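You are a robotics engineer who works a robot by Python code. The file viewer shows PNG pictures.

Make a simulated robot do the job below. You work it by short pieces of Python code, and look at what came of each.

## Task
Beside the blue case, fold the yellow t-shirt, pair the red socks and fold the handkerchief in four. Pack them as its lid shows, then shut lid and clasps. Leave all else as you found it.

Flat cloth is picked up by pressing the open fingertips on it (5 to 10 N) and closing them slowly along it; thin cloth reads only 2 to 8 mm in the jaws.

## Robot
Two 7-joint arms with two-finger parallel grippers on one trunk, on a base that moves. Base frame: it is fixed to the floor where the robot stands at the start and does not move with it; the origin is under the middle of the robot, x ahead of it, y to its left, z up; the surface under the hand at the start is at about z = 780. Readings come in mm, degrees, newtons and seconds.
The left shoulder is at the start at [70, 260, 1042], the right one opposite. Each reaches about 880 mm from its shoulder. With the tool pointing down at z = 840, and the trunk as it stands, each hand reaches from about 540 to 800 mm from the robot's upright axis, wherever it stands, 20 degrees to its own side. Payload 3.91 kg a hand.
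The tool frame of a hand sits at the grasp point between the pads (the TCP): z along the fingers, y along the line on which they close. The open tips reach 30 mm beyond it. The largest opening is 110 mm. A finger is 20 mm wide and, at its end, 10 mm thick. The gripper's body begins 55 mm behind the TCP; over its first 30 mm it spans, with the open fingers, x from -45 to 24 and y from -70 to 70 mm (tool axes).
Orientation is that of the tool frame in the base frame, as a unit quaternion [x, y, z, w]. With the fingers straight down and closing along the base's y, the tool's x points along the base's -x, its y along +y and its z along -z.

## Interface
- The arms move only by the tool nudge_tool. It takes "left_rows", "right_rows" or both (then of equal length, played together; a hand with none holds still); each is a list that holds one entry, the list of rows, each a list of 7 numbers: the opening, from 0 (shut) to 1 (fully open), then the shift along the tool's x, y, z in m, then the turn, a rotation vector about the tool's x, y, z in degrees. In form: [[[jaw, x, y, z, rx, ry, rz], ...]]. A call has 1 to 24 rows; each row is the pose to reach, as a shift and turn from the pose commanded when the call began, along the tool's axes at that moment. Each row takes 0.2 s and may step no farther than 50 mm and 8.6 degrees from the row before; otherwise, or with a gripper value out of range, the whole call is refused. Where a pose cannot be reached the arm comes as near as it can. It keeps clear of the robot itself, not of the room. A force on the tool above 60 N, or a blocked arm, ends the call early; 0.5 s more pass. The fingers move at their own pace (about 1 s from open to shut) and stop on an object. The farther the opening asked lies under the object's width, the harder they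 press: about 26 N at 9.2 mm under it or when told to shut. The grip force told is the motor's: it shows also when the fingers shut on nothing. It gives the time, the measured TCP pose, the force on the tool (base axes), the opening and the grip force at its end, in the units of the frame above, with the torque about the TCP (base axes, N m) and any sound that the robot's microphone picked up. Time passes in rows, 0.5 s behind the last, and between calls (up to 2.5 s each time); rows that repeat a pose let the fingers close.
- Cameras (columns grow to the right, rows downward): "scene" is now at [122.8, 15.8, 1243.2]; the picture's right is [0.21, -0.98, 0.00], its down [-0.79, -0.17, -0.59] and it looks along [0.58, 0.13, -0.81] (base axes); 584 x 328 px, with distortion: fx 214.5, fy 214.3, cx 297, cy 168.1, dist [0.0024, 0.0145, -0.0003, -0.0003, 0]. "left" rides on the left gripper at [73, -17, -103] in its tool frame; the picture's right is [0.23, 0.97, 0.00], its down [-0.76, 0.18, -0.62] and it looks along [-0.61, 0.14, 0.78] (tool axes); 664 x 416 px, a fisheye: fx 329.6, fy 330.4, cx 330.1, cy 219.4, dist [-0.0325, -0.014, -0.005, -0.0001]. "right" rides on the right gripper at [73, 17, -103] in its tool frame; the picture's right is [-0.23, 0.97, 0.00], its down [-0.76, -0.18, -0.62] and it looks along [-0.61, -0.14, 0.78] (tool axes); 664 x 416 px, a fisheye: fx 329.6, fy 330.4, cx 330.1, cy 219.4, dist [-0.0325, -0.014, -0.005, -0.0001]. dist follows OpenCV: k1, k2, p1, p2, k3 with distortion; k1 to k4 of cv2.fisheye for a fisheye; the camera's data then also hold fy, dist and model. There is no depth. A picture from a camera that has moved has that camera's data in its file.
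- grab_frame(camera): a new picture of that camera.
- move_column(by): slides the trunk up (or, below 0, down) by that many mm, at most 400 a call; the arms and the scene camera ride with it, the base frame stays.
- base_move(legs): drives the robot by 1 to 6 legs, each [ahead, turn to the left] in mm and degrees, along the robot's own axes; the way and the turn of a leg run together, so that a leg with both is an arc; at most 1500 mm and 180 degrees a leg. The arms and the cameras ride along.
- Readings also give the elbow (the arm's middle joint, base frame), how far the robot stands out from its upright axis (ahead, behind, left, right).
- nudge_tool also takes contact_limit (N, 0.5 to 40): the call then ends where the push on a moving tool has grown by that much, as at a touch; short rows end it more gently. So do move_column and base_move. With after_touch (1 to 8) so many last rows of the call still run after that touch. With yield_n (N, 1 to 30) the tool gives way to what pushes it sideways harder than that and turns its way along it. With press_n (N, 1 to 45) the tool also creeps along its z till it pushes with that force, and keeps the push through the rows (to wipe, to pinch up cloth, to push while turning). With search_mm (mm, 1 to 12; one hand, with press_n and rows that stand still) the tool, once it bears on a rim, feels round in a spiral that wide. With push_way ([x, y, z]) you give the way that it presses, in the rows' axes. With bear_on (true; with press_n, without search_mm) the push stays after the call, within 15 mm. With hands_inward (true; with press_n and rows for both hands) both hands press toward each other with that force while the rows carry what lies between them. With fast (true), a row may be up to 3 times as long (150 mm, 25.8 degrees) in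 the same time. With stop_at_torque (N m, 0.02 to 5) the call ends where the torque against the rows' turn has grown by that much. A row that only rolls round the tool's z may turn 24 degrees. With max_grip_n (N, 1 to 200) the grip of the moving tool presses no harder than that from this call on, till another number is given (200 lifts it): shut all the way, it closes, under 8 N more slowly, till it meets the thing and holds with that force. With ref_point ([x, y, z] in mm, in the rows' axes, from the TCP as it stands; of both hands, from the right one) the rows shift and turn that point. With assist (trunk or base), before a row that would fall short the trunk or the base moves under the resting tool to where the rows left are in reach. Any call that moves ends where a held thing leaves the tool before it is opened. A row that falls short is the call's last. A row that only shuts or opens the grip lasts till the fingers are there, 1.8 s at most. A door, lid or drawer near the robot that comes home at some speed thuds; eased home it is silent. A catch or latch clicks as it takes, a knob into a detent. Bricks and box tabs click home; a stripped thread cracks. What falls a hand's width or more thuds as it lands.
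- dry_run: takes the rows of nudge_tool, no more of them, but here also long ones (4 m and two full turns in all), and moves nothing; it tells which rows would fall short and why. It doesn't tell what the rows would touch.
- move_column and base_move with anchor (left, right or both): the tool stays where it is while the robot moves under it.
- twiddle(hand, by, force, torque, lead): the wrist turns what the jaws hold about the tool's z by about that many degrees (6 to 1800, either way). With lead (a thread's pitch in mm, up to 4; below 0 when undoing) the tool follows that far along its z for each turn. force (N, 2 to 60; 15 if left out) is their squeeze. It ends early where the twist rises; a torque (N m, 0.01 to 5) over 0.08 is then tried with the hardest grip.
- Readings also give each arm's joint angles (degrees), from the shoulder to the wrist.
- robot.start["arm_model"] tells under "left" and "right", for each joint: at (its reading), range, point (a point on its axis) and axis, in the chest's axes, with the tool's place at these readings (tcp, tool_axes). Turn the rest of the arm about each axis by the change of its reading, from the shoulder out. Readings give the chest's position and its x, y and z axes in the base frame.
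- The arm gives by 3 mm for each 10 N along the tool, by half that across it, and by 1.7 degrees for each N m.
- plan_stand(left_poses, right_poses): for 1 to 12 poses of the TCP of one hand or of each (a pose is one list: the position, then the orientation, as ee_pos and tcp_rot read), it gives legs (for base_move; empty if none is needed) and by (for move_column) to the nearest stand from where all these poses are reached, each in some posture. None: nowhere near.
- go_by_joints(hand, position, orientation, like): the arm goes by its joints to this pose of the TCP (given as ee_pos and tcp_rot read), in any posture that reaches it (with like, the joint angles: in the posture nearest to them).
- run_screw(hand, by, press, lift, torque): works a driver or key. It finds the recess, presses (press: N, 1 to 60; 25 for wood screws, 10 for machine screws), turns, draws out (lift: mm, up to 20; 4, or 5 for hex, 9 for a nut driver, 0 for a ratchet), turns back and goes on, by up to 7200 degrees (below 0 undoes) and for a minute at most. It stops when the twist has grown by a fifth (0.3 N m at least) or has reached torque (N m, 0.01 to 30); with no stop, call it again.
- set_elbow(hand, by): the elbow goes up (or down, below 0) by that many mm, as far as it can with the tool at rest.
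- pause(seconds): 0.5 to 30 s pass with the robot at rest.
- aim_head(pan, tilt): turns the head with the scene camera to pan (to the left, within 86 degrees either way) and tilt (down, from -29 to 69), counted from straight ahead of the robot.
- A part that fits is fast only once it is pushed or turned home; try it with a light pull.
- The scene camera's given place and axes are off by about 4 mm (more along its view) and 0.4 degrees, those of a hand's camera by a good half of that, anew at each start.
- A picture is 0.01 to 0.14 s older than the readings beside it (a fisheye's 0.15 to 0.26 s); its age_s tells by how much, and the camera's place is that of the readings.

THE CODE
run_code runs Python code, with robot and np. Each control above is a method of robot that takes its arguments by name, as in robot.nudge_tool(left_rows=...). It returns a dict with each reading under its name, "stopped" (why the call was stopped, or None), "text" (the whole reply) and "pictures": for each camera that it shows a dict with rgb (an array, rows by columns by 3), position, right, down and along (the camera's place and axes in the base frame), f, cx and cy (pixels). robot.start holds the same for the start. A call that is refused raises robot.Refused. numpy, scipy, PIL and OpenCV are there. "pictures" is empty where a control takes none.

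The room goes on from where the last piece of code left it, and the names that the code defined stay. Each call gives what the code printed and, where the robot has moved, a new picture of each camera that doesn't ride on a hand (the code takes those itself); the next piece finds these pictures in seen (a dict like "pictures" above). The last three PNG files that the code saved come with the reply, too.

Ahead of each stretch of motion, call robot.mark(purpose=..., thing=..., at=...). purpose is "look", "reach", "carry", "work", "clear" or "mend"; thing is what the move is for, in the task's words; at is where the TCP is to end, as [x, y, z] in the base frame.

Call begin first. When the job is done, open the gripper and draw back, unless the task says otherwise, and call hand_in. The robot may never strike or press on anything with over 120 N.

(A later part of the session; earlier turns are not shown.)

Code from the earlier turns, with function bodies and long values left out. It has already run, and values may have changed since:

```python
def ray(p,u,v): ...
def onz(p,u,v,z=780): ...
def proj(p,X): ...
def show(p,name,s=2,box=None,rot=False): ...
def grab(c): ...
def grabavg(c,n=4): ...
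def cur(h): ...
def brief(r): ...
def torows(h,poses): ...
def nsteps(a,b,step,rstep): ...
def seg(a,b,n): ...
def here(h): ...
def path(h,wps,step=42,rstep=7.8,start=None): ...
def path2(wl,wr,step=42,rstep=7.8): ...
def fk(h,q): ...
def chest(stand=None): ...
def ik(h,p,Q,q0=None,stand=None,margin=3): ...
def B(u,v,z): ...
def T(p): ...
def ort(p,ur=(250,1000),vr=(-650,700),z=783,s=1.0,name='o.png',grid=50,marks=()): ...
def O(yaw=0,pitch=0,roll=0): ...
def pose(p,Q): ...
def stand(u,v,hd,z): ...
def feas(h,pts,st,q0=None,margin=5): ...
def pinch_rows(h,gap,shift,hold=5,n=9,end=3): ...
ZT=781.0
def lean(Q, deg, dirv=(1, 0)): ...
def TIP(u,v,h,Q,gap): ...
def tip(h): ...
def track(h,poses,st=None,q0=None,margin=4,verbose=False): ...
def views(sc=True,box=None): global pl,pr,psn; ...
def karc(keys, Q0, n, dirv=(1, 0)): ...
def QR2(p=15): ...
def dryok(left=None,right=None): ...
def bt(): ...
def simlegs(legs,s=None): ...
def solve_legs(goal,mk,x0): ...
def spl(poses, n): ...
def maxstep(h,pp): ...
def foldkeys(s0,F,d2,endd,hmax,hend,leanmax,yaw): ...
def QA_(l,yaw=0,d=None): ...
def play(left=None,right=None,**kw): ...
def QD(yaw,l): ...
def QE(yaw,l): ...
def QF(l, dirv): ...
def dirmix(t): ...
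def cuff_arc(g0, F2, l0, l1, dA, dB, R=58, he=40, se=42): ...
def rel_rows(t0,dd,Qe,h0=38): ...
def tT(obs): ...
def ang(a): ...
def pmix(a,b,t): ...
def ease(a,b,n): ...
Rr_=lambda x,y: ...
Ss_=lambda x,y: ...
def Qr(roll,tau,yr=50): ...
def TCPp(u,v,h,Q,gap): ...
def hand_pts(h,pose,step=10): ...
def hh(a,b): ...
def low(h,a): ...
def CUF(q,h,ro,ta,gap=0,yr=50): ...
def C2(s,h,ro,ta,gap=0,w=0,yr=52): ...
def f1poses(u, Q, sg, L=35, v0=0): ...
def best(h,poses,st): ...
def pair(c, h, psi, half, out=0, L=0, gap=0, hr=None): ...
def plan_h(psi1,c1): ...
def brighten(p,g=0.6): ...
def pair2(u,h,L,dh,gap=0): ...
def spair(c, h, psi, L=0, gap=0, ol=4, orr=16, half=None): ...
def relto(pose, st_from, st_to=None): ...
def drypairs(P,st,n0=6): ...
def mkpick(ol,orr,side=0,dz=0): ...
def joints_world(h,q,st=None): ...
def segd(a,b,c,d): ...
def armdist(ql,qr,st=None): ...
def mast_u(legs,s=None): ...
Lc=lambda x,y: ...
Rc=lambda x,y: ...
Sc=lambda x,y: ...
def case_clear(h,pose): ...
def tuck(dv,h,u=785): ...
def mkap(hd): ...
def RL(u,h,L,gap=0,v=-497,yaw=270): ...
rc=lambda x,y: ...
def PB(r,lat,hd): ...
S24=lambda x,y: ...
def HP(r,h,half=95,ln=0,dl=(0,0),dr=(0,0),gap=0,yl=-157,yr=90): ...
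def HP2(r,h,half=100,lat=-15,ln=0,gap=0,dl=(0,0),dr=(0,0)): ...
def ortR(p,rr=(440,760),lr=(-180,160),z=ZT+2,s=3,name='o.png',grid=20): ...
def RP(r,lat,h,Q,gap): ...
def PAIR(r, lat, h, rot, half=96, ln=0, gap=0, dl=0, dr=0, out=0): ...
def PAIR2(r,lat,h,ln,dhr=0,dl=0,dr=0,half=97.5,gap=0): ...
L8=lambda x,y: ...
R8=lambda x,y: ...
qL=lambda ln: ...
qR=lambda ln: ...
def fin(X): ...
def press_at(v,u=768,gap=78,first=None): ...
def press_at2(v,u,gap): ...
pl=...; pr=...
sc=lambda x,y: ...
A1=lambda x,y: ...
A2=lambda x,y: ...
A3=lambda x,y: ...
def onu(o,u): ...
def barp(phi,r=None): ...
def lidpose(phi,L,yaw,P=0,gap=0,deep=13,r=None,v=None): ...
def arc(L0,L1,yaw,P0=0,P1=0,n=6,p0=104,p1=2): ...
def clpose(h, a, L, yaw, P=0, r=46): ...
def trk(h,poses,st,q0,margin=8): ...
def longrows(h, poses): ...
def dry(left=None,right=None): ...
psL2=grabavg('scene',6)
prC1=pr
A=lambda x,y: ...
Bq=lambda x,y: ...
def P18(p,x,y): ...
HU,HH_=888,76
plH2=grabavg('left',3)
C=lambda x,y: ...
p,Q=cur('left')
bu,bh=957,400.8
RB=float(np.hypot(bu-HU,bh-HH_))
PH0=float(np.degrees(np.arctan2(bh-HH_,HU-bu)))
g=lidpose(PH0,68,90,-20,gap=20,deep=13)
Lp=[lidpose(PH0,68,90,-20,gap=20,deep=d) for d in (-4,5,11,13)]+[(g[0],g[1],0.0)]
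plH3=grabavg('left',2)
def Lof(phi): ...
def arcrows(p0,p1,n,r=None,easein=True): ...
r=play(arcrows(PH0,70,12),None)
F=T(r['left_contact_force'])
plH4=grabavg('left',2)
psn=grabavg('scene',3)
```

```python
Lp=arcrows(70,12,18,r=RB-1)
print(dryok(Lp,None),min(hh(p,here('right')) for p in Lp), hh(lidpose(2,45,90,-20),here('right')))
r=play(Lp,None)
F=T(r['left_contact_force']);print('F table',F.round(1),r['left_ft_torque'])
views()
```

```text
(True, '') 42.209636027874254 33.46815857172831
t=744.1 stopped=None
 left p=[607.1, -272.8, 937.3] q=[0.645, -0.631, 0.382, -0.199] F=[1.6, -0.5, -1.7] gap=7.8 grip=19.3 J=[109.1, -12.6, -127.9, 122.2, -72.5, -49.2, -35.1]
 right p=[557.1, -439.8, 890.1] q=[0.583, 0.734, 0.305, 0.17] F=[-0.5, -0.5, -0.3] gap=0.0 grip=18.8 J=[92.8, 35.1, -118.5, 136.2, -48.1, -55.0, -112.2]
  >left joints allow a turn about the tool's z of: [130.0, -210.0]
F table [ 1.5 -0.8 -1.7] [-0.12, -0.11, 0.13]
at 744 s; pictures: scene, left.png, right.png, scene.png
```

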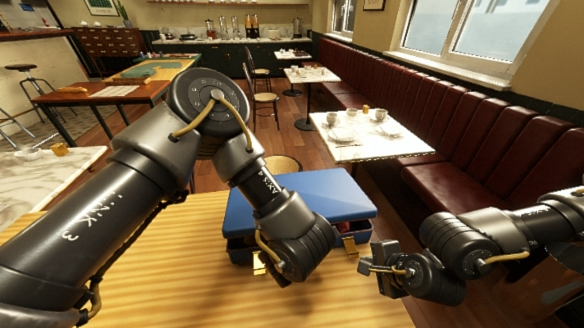

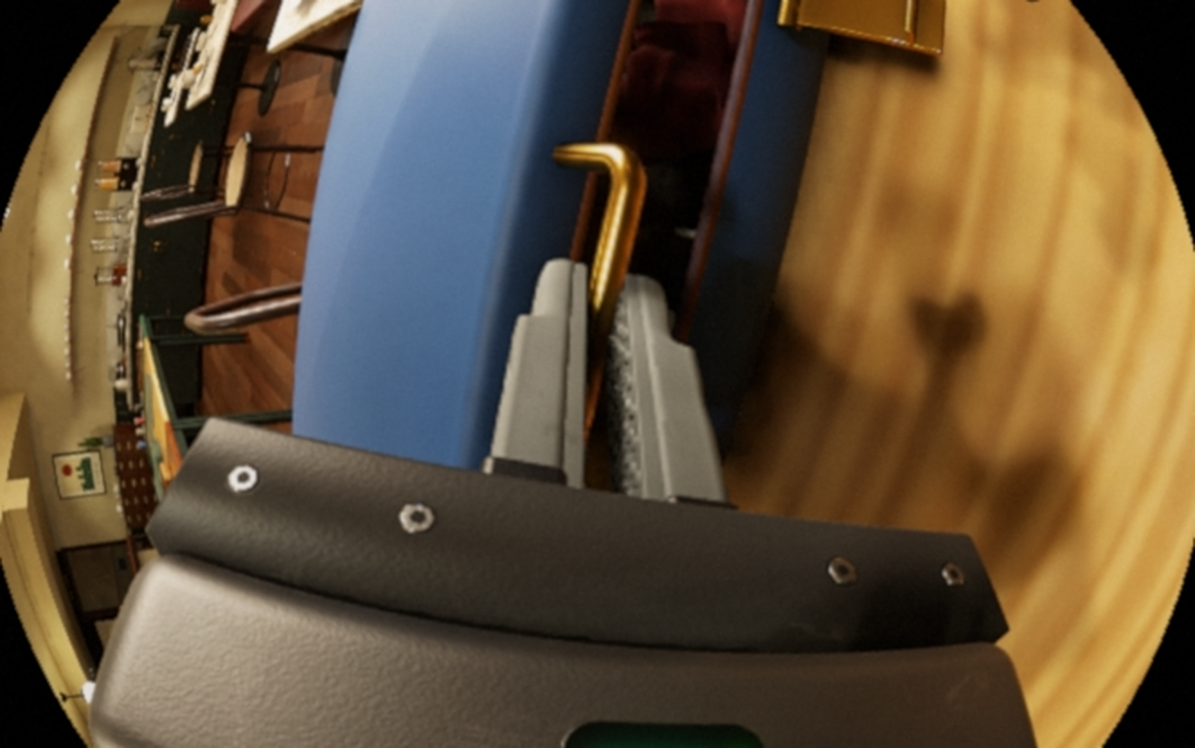

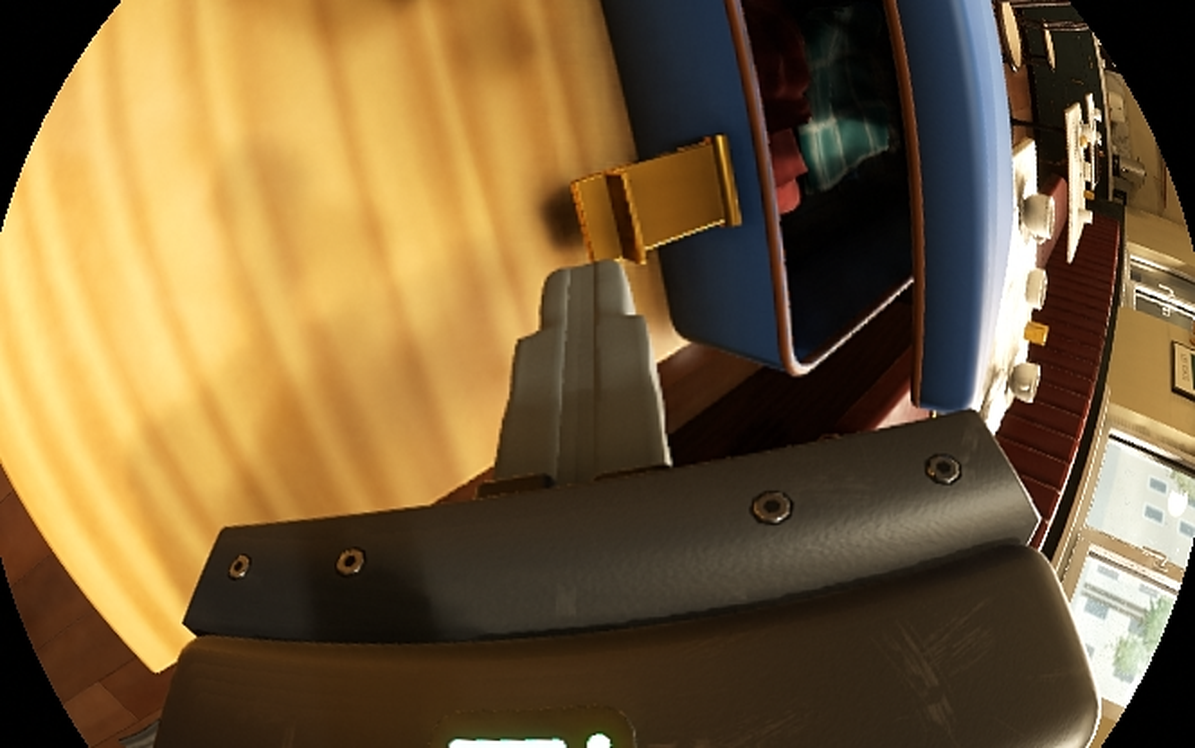

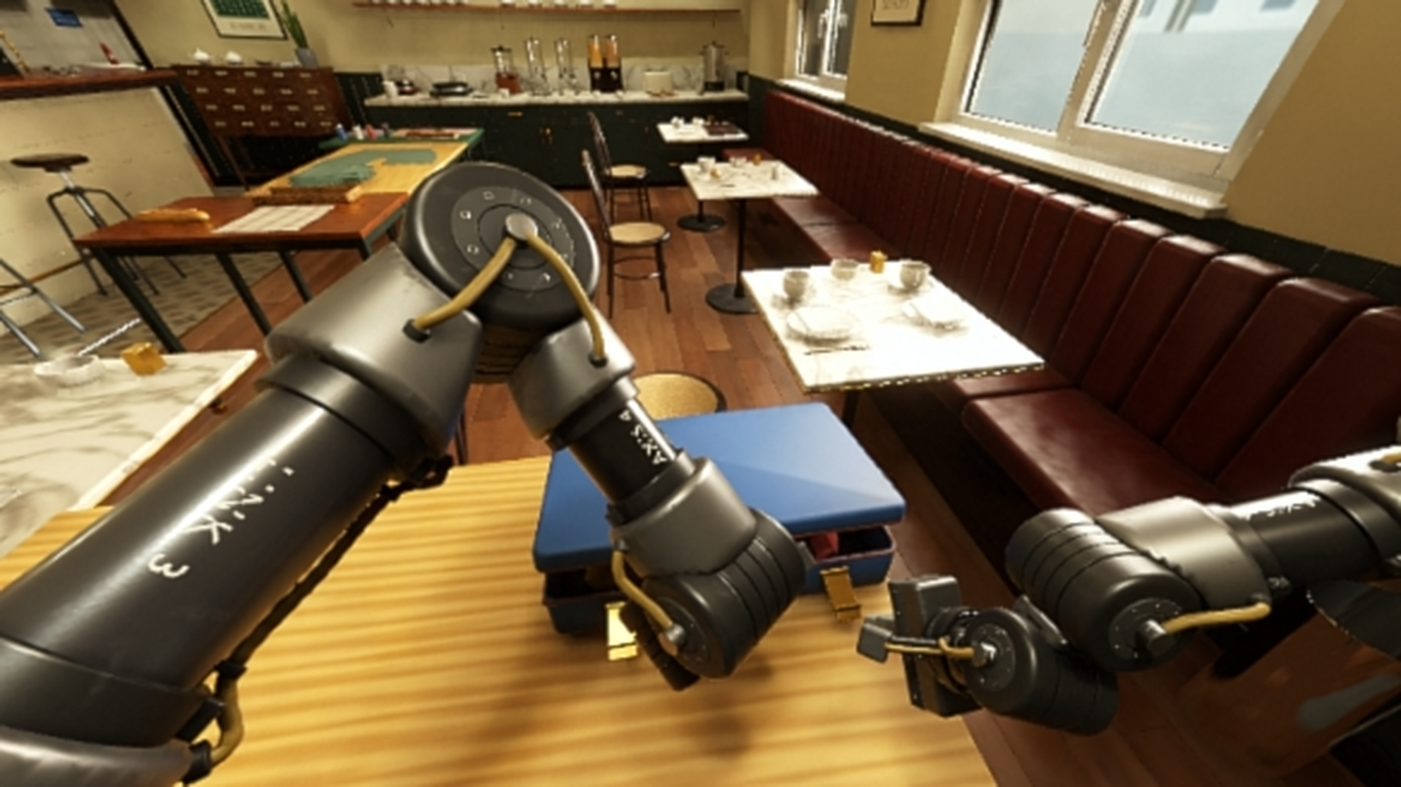

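```python
Lp=[lidpose(ph,Lof(ph),90,-20,gap=0,deep=13,r=RB-1) for ph in (10.5,9,7.5,6,5,4,3.3,2.7,2.2,1.7,1.2,0.7,0.2)]
print(dryok(Lp,None))
r=play(Lp,None,contact_limit=9)
F=T(r['left_contact_force']);print('F table',F.round(1),r['left_ft_torque'])
p,Q=cur('left');print('bar',T(p+17*Q.apply([0,0,1]))-[0,0,ZT])
views(); prC2=pr; plC2=pl
```

```text
(True, '')
t=746.9 stopped=stopped in row 8 (left hand): the force on the tool changed by as much as was asked; the commanded pose now lies on the row's line, as far along as the tool got
 left p=[601.8, -273.7, 891.5] q=[0.653, -0.634, 0.37, -0.187] F=[-1.1, -2.4, -7.1] gap=7.6 grip=19.9 J=[103.1, -12.8, -130.8, 118.5, -69.5, -52.2, -38.5]
 right p=[557.0, -439.9, 890.4] q=[0.583, 0.734, 0.305, 0.17] F=[-0.3, -0.3, 0.0] gap=0.0 grip=17.5 J=[93.0, 35.0, -118.5, 136.3, -48.3, -54.8, -111.8]
  >left joints allow a turn about the tool's z of: [120.0, -210.0]
  >stopped in row 8 (left hand): the force on the tool changed by as much as was asked; the commanded pose now lies on the row's line, as far along as the tool got
F table [-1.5 -2.2 -7.1] [-0.25, -0.03, 0.06]
bar [ 556.5 -379.9   99.3]
at 747 s; pictures: scene, left.png, right.png, scene.png
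```

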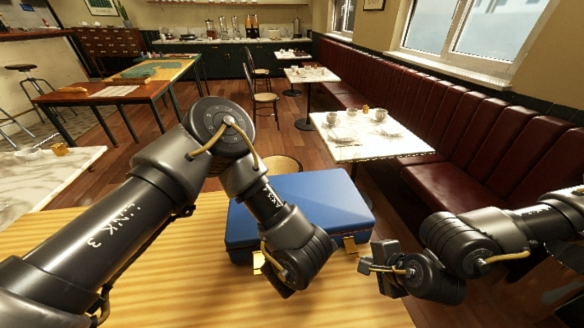

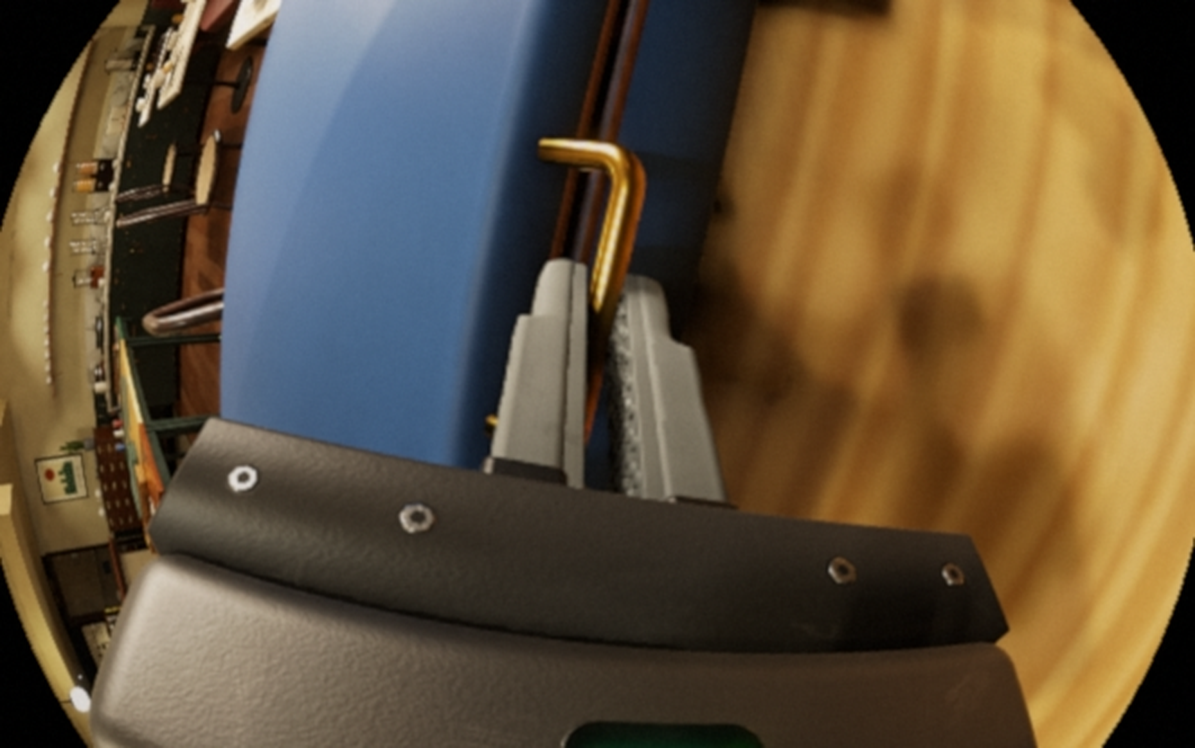

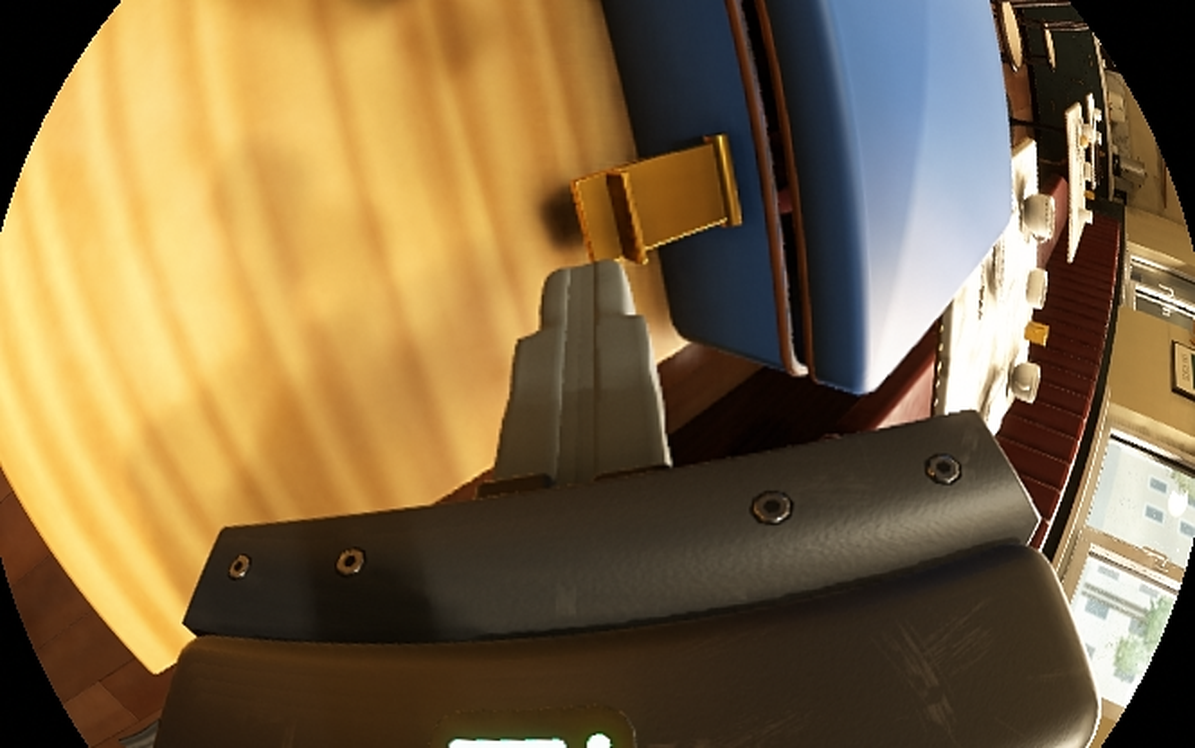

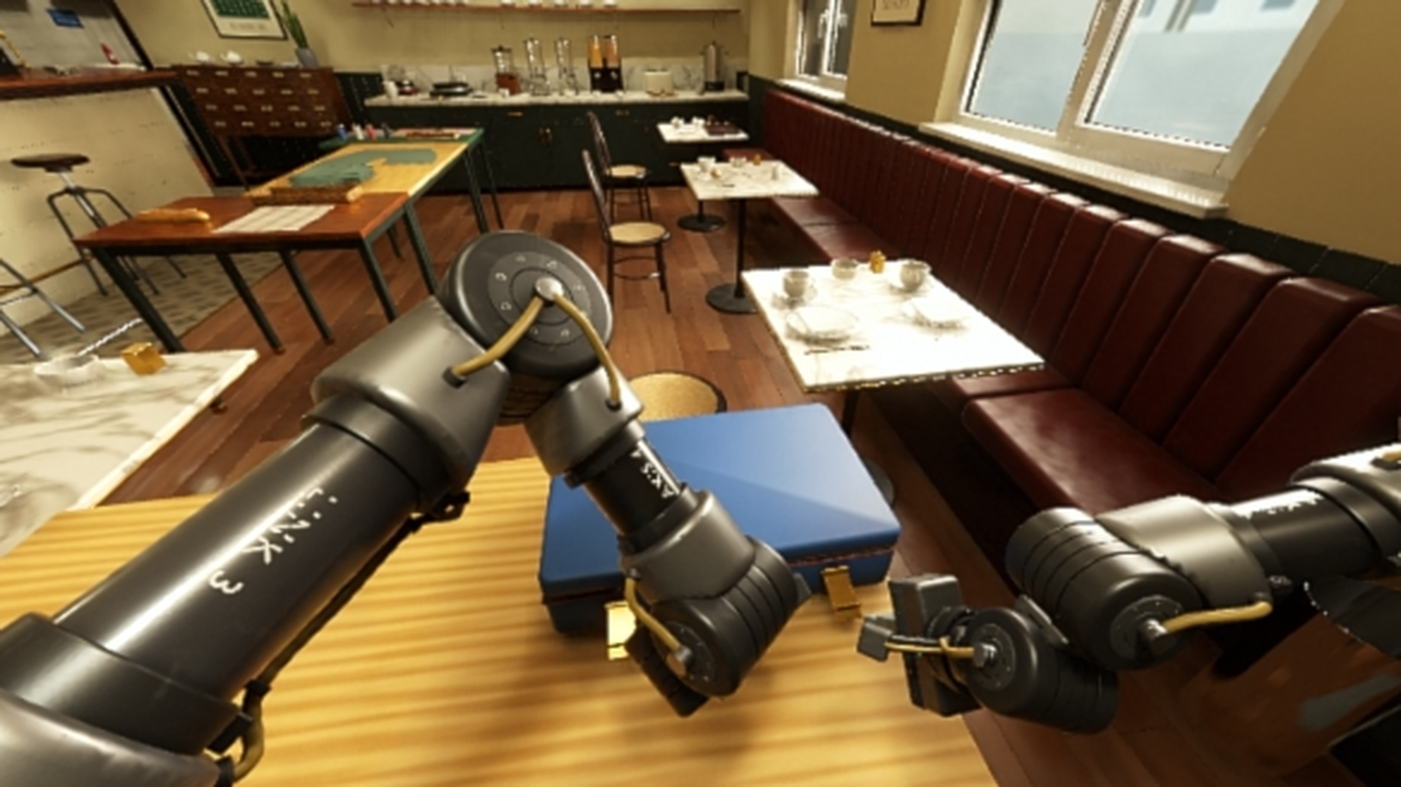

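```python
Lp=[lidpose(ph,Lof(ph),90,-20,gap=0,deep=13,r=RB-0.5) for ph in (3.7,3.35,3.0,2.65,2.3,2.0,1.7,1.4,1.1)]
r=play(Lp,None,contact_limit=18)
F=T(r['left_contact_force']);print('F table',F.round(1),r['left_ft_torque'])
p,Q=cur('left');print('bar',T(p+17*Q.apply([0,0,1]))-[0,0,ZT])
views(); prC2=pr; plC2=pl
```

```text
t=748.9 stopped=None
 left p=[601.4, -273.1, 883.4] q=[0.652, -0.634, 0.369, -0.193] F=[-2.6, -3.3, 16.0] gap=7.6 grip=19.7 J=[99.4, -11.0, -128.5, 117.0, -73.3, -53.8, -40.0]
 right p=[555.3, -440.1, 890.8] q=[0.583, 0.734, 0.305, 0.171] F=[-0.4, -0.4, 0.0] gap=0.0 grip=18.3 J=[92.9, 35.0, -118.5, 136.2, -48.2, -54.9, -112.0]
  >left joints allow a turn about the tool's z of: [130.0, -220.0]
  >heard: click
F table [-3.1 -2.8 16. ] [-0.36, -0.29, 0.21]
bar [ 556.3 -379.1   91.3]
at 749 s; pictures: scene, left.png, right.png, scene.png
```

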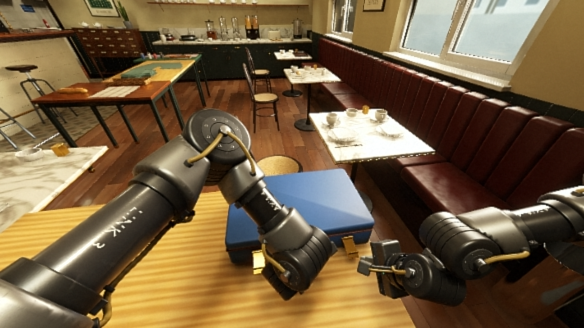

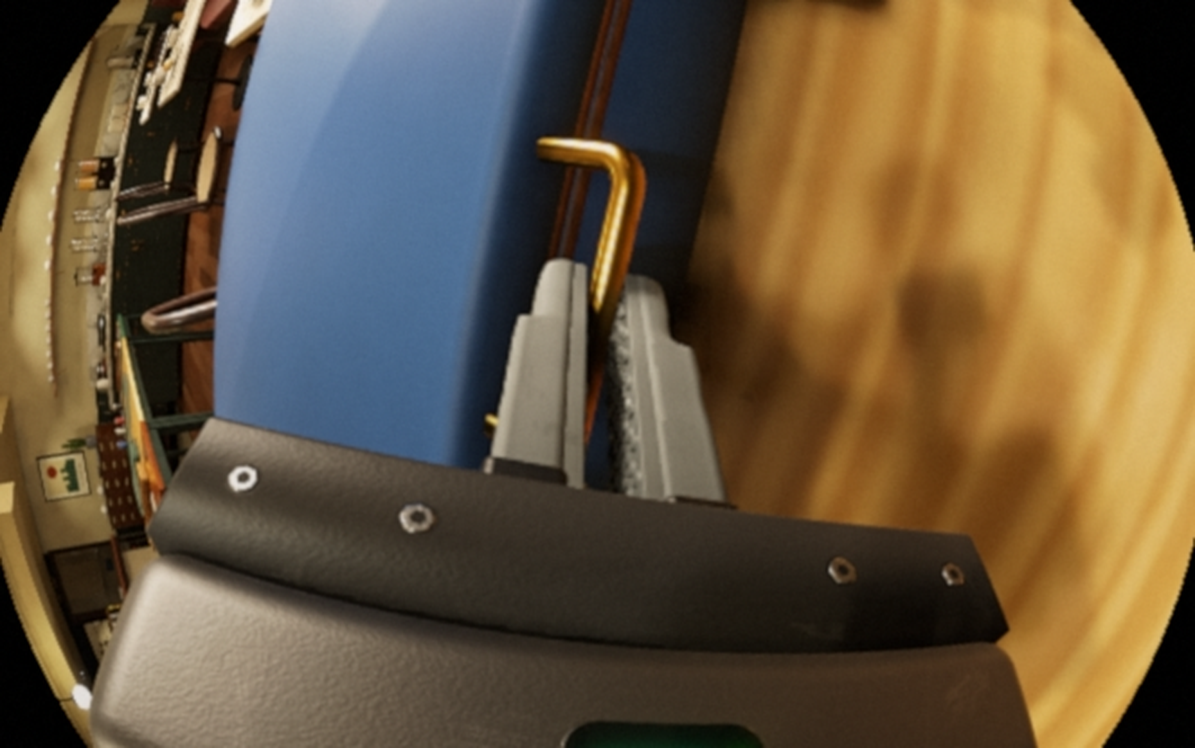

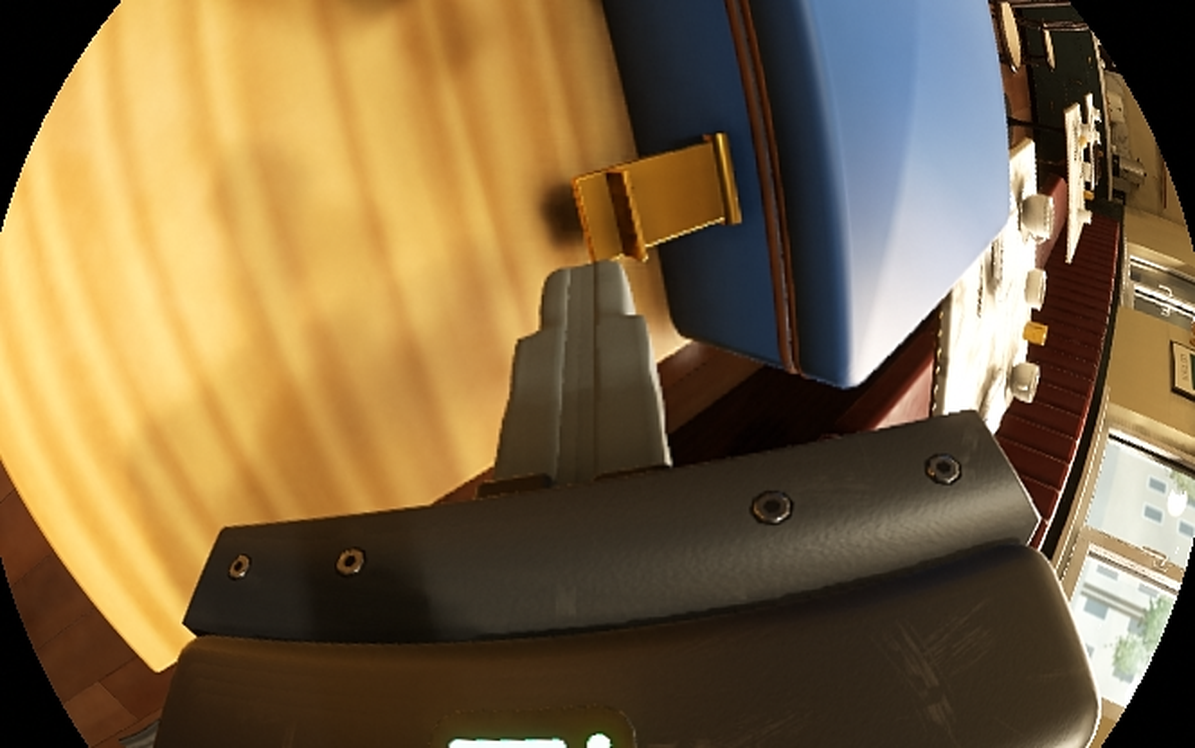

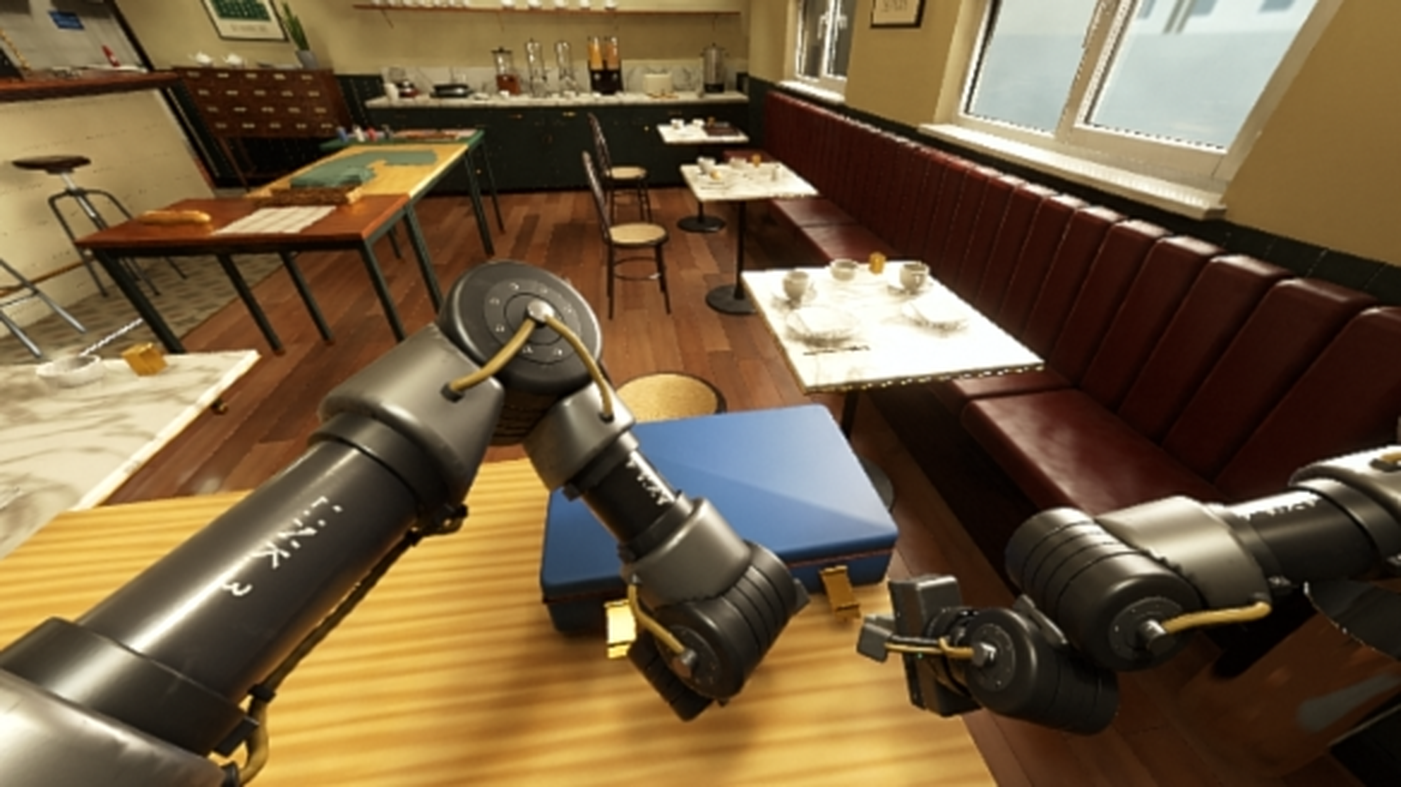

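```python
show(prC2,'c.png',5,box=(290,0,520,230))
show(psL2,'a.png',20,box=(335,228,375,268))
def onh(o,h):
    X=T(onz(*o,ZT+h));X[2]-=ZT;return X.round(1)
print('wall foot',[onh(P18(prC2,*xy),0) for xy in ((606,20),(630,130),(668,290))])
D=lambda x,y:(prC1,300+x/7-.5,60+y/7-.5)
for u in (578,582,586,590): print(u,onu(D(708,110),u),onu(D(762,458),u),'| lid top edge',onu(P18(prC2,838,150),u+4),'piping',onu(P18(prC2,768,150),u))
for h in (40,45,50,55): print(h,onh(D(140,288),h),onh(D(262,262),h+2))
```

```text
wall foot [array([ 589.3, -442.3,    0. ]), array([ 587.9, -495.8,    0. ]), array([ 590.7, -576.9,    0. ])]
578 [ 578. -499.   61.] [ 578. -534.   61.] | lid top edge [ 582. -504.  108.] piping [ 578. -504.   82.]
582 [ 582. -500.   58.] [ 582. -536.   57.] | lid top edge [ 586. -505.  106.] piping [ 582. -505.   79.]
586 [ 586. -501.   54.] [ 586. -537.   54.] | lid top edge [ 590. -506.  103.] piping [ 586. -506.   76.]
590 [ 590. -501.   51.] [ 590. -539.   50.] | lid top edge [ 594. -507.  101.] piping [ 590. -507.   73.]
40 [ 525.  -503.3   40. ] [ 537.1 -504.3   42. ]
45 [ 521.5 -502.3   45. ] [ 533.2 -503.3   47. ]
50 [ 518.1 -501.4   50. ] [ 529.4 -502.3   52. ]
55 [ 514.7 -500.5   55. ] [ 525.6 -501.3   57. ]
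at 749 s; pictures: c.png, a.png
```

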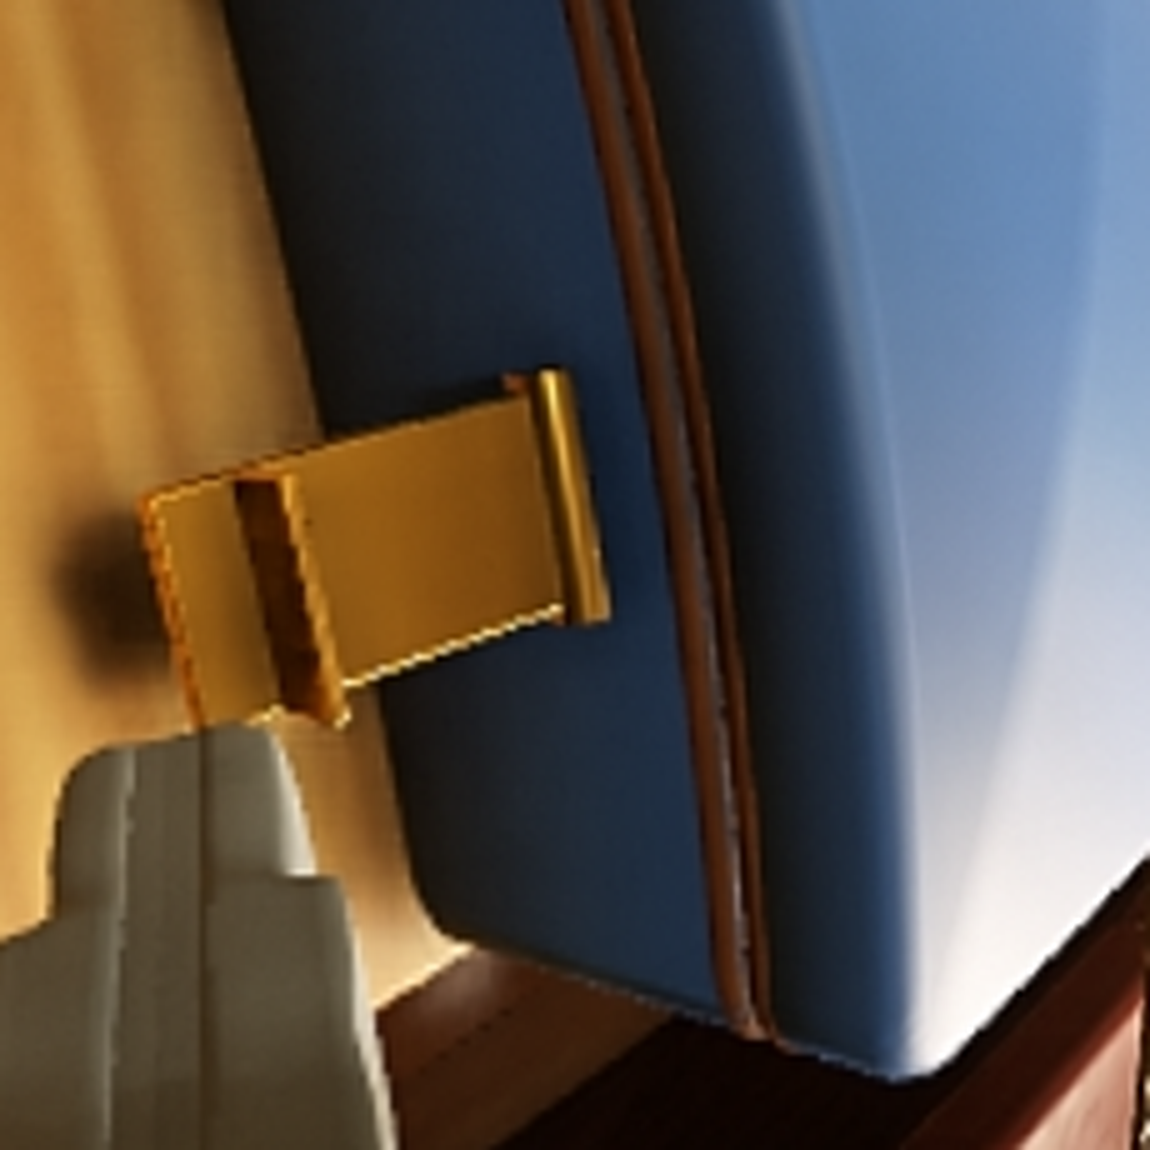

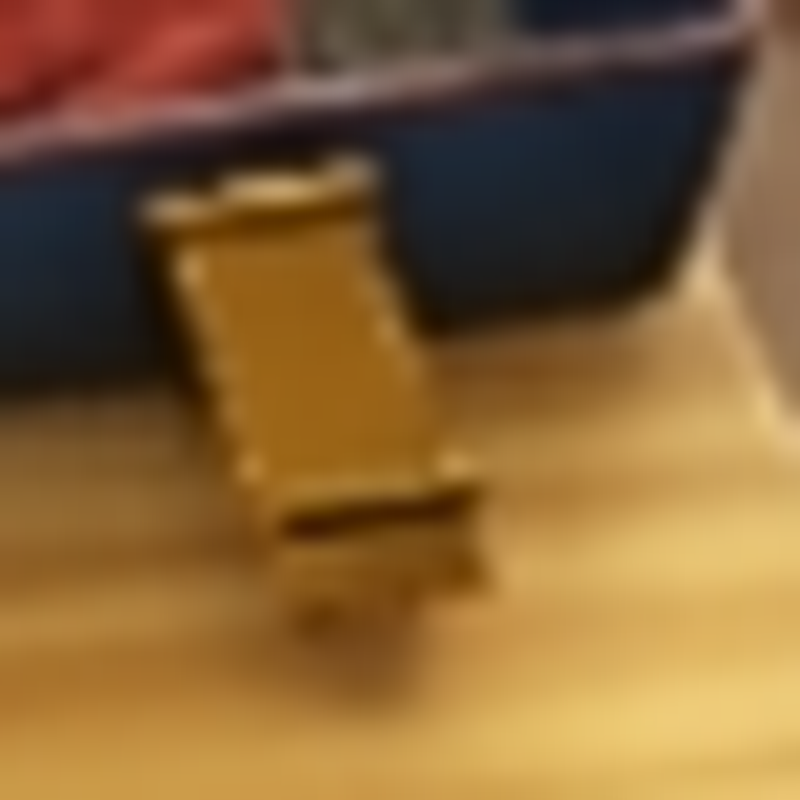

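```python
CL={'left':[583,-241,56],'right':[583,-518,56]}
def Epl(h,a,s,off=4.5):
    cu,cv,ch=CL[h];a=np.radians(a)
    return np.array([cu-s*np.cos(a)-off*np.sin(a),ch+s*np.sin(a)-off*np.cos(a)])
def cpose(h,a,L,yaw,P,ov=17,back=0,push=0,dv=0,gap=0):
    d=np.array([np.sin(np.radians(L)),-np.cos(np.radians(L))]); n=np.array([np.cos(np.radians(L)),np.sin(np.radians(L))])
    e=Epl(h,a,63)+ov*d if a<=90-L else Epl(h,a,63-ov)
    e=e-back*n+np.array([push,0])
    t=e-10*n-10*abs(np.sin(np.radians(P)))*d
    return TIP(t[0],CL[h][1]+dv,t[1],lean(O(yaw,P),L,(-1,0)),gap)
for L,P in ((40,-15),(40,-25),(46,-20),(46,-28),(50,-25)):
    Rp=[cpose('right',-10,L,270,P,ov=-12,back=7),cpose('right',-10,L,270,P,back=4)]+[cpose('right',a,L,270,P) for a in range(-10,91,20)]
    print(L,P,dryok(None,Rp),[round(hh(here('left'),p)) for p in Rp],round(min(low('right',p) for p in Rp)),track('right',Rp)[1].round())
```

```text
40 -15 (True, '') [37, 38, 36, 29, 29, 30, 30, 29] 12 [  91.   39. -112.  121.  -34.  -36. -134.]
40 -25 (True, '') [60, 58, 57, 54, 56, 57, 57, 55] 12 [  88.   45. -111.  118.  -23.  -24. -147.]
46 -20 (True, '') [58, 55, 52, 44, 43, 45, 43, 42] 12 [  95.   40. -128.  121.   -8.  -36. -148.]
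46 -28 (True, '') [76, 70, 68, 64, 65, 66, 65, 63] 9 [ 100.   39. -141.  118.    7.  -24. -152.]
50 -25 (False, 'right hand would fall short: row 1 (row 1: joint 7 at its end (1 is at the shoulder); short by 14.0 mm and 5.0 degrees; another posture of the arm reaches the last pose; ') [76, 69, 67, 60, 58, 58, 58, 54] 5 [  99.   38. -142.  120.   12.  -31. -157.]
at 749 s; pictures: scene
```

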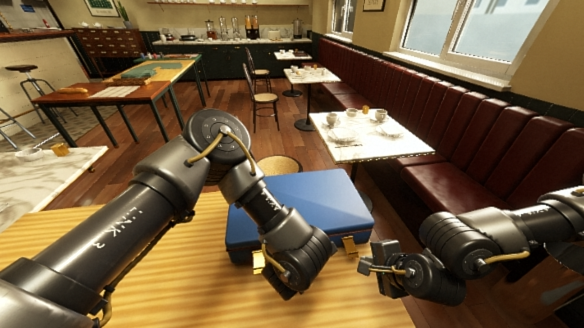

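```python
Lc,Pc=45,-20
rp=lambda a,**k: cpose('right',a,Lc,270,Pc,dv=6,**k)
Rp=spl([here('right'),rp(-10,ov=-10,back=8),rp(-10,back=4)],8)
print(dryok(None,Rp),[ (T(p[0]+30*p[1].apply([0,0,1]))-[0,0,ZT]).round().tolist() for p in Rp])
robot.mark(purpose='reach',thing='right clasp',at=[float(x) for x in Rp[-1][0]])
r=play(None,Rp)
prC3=grabavg('right',3);show(prC3,'right.png',1.8);print(tip('right'))
```

```text
(True, '') [[491.0, -521.0, 71.0], [494.0, -517.0, 57.0], [496.0, -514.0, 45.0], [500.0, -512.0, 37.0], [503.0, -511.0, 31.0], [508.0, -511.0, 26.0], [515.0, -511.0, 23.0], [521.0, -512.0, 21.0]]
t=751.5 stopped=None
 left p=[601.4, -273.1, 883.3] q=[0.651, -0.634, 0.369, -0.194] F=[-3.0, -3.0, 15.5] gap=7.6 grip=19.8 J=[99.3, -11.2, -128.6, 117.0, -73.6, -53.8, -39.6]
 right p=[584.8, -426.7, 821.7] q=[0.536, 0.739, 0.391, 0.12] F=[-0.6, -0.1, -0.3] gap=0.0 grip=17.8 J=[65.4, 47.3, -104.6, 121.5, -9.8, -41.8, -168.4]
  >right joints allow a turn about the tool's z of: [350.0, 0.0]
[ 521.8 -511.6   20.7]
at 752 s; pictures: scene, right.png
```

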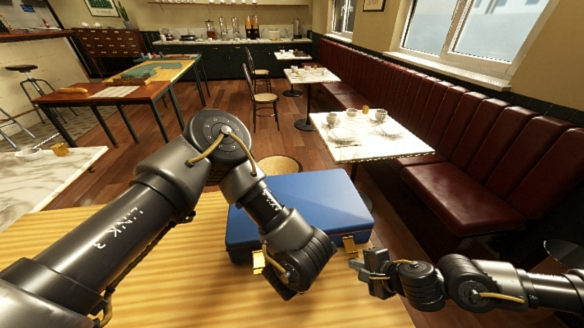

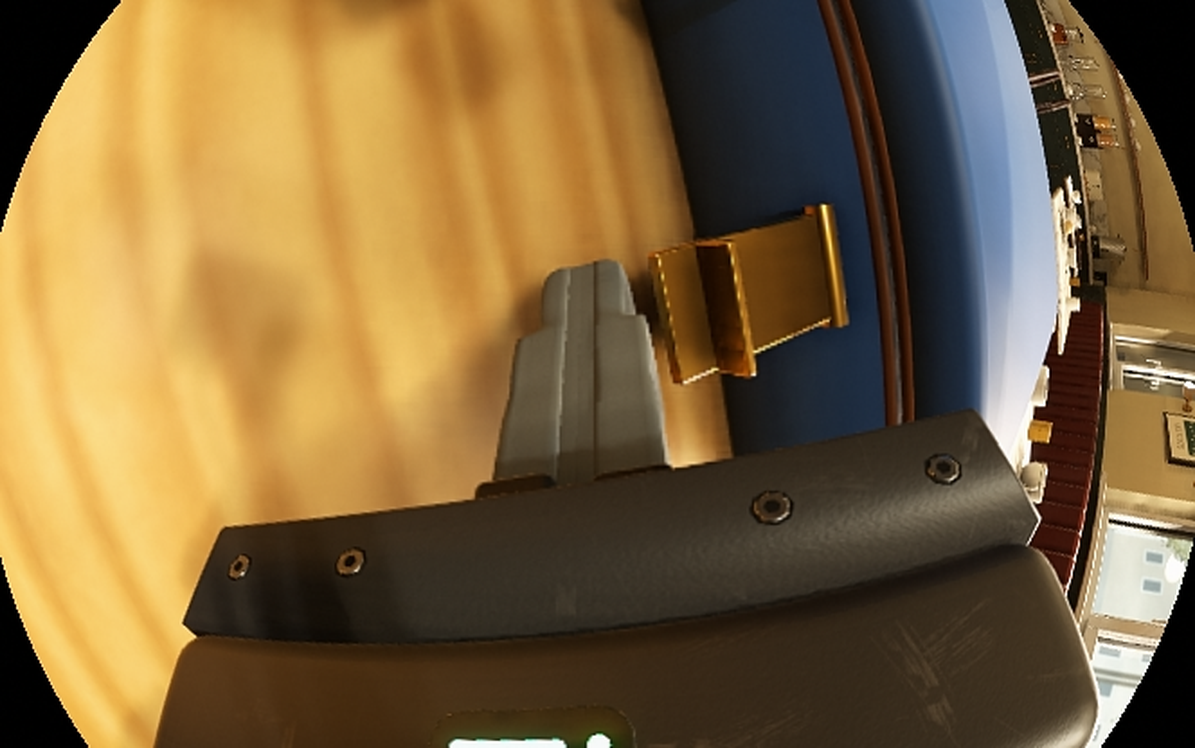

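```python
E=lambda x,y:P18(prC3,x,y)
print('pin L',tT([D(708,110),E(824,208)]))
print('pin R',tT([D(762,458),E(841,323)]))
print('end L top',tT([D(152,290),E(658,255)]))
print('hook base L',tT([D(262,262),E(696,244)]))
print('hook top L',tT([D(332,260),E(729,243)]))
print('hook top R',tT([D(408,605),E(752,374)]))
show(prC3,'c.png',7,box=(330,100,490,230))
Rp=[rp(a) for a in (-10,-2,6,14,22,30,38,46,54,62,70,78,84,90)]
print(dryok(None,Rp))
```

```text
pin L (array([ 582.1, -499.5,   57.5]), [array([-0.3, -0.6]), array([0.3, 0.7])])
pin R (array([ 579.5, -533.8,   59.2]), [array([-0.4, -1.6]), array([0.5, 2.1])])
end L top (array([ 520. , -501.5,   48.5]), [array([-0.6, -1.1]), array([0.9, 1.6])])
hook base L (array([ 528.6, -501.2,   52.6]), [array([-0.8, -1.5]), array([1.2, 2.2])])
hook top L (array([ 528.8, -501.4,   61.5]), [array([-0.6, -1.1]), array([0.8, 1.7])])
hook top R (array([ 529.7, -531.8,   61. ]), [array([-0.2, -1.6]), array([0.4, 2.4])])
(True, '')
at 752 s; pictures: scene, c.png
```

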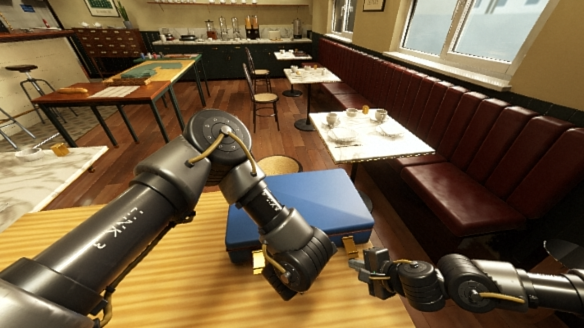

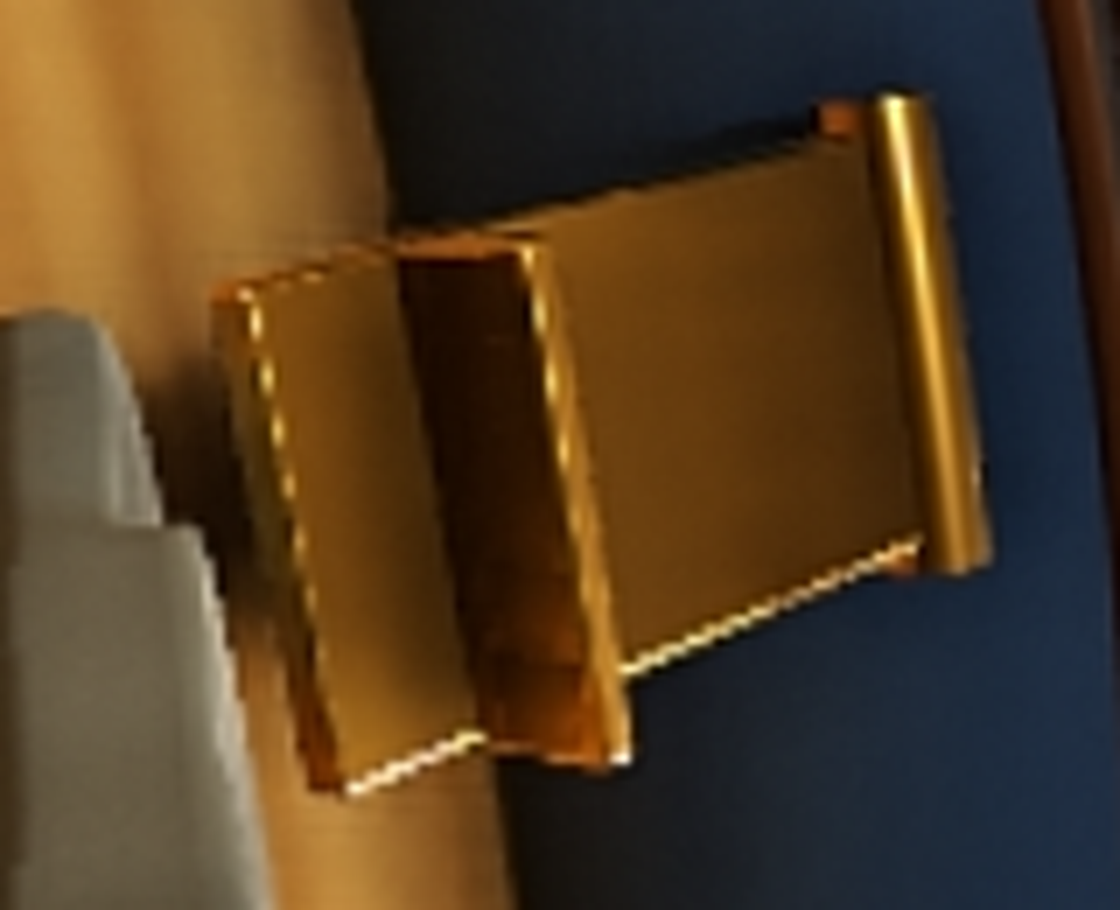

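```python
CL['right']=[582.5,-518,57]
Rp=[rp(a,ov=16) for a in (-10,-2,6,14,22,30,38,46,54,62,70,76,82)]
robot.mark(purpose='work',thing='right clasp',at=[float(x) for x in rp(90,ov=16)[0]])
r=play(None,Rp,contact_limit=12)
print(T(r['right_contact_force']).round(1),T(r['left_contact_force']).round(1),tip('right'))
views()
```

```text
t=755.8 stopped=None
 left p=[601.5, -273.0, 883.3] q=[0.651, -0.634, 0.369, -0.194] F=[-2.6, -2.7, 15.4] gap=7.6 grip=20.0 J=[99.2, -11.2, -128.7, 116.9, -73.5, -54.0, -39.7]
 right p=[625.0, -420.1, 898.7] q=[0.532, 0.741, 0.392, 0.119] F=[-0.7, -0.4, -0.2] gap=0.0 grip=17.6 J=[79.5, 45.1, -102.7, 122.3, -26.6, -37.3, -150.2]
  >right joints allow a turn about the tool's z of: [320.0, -20.0]
[-0.8 -0.3 -0.2] [-3.  -2.2 15.4] [ 562.5 -511.9   97.8]
at 756 s; pictures: scene, left.png, right.png, scene.png
```

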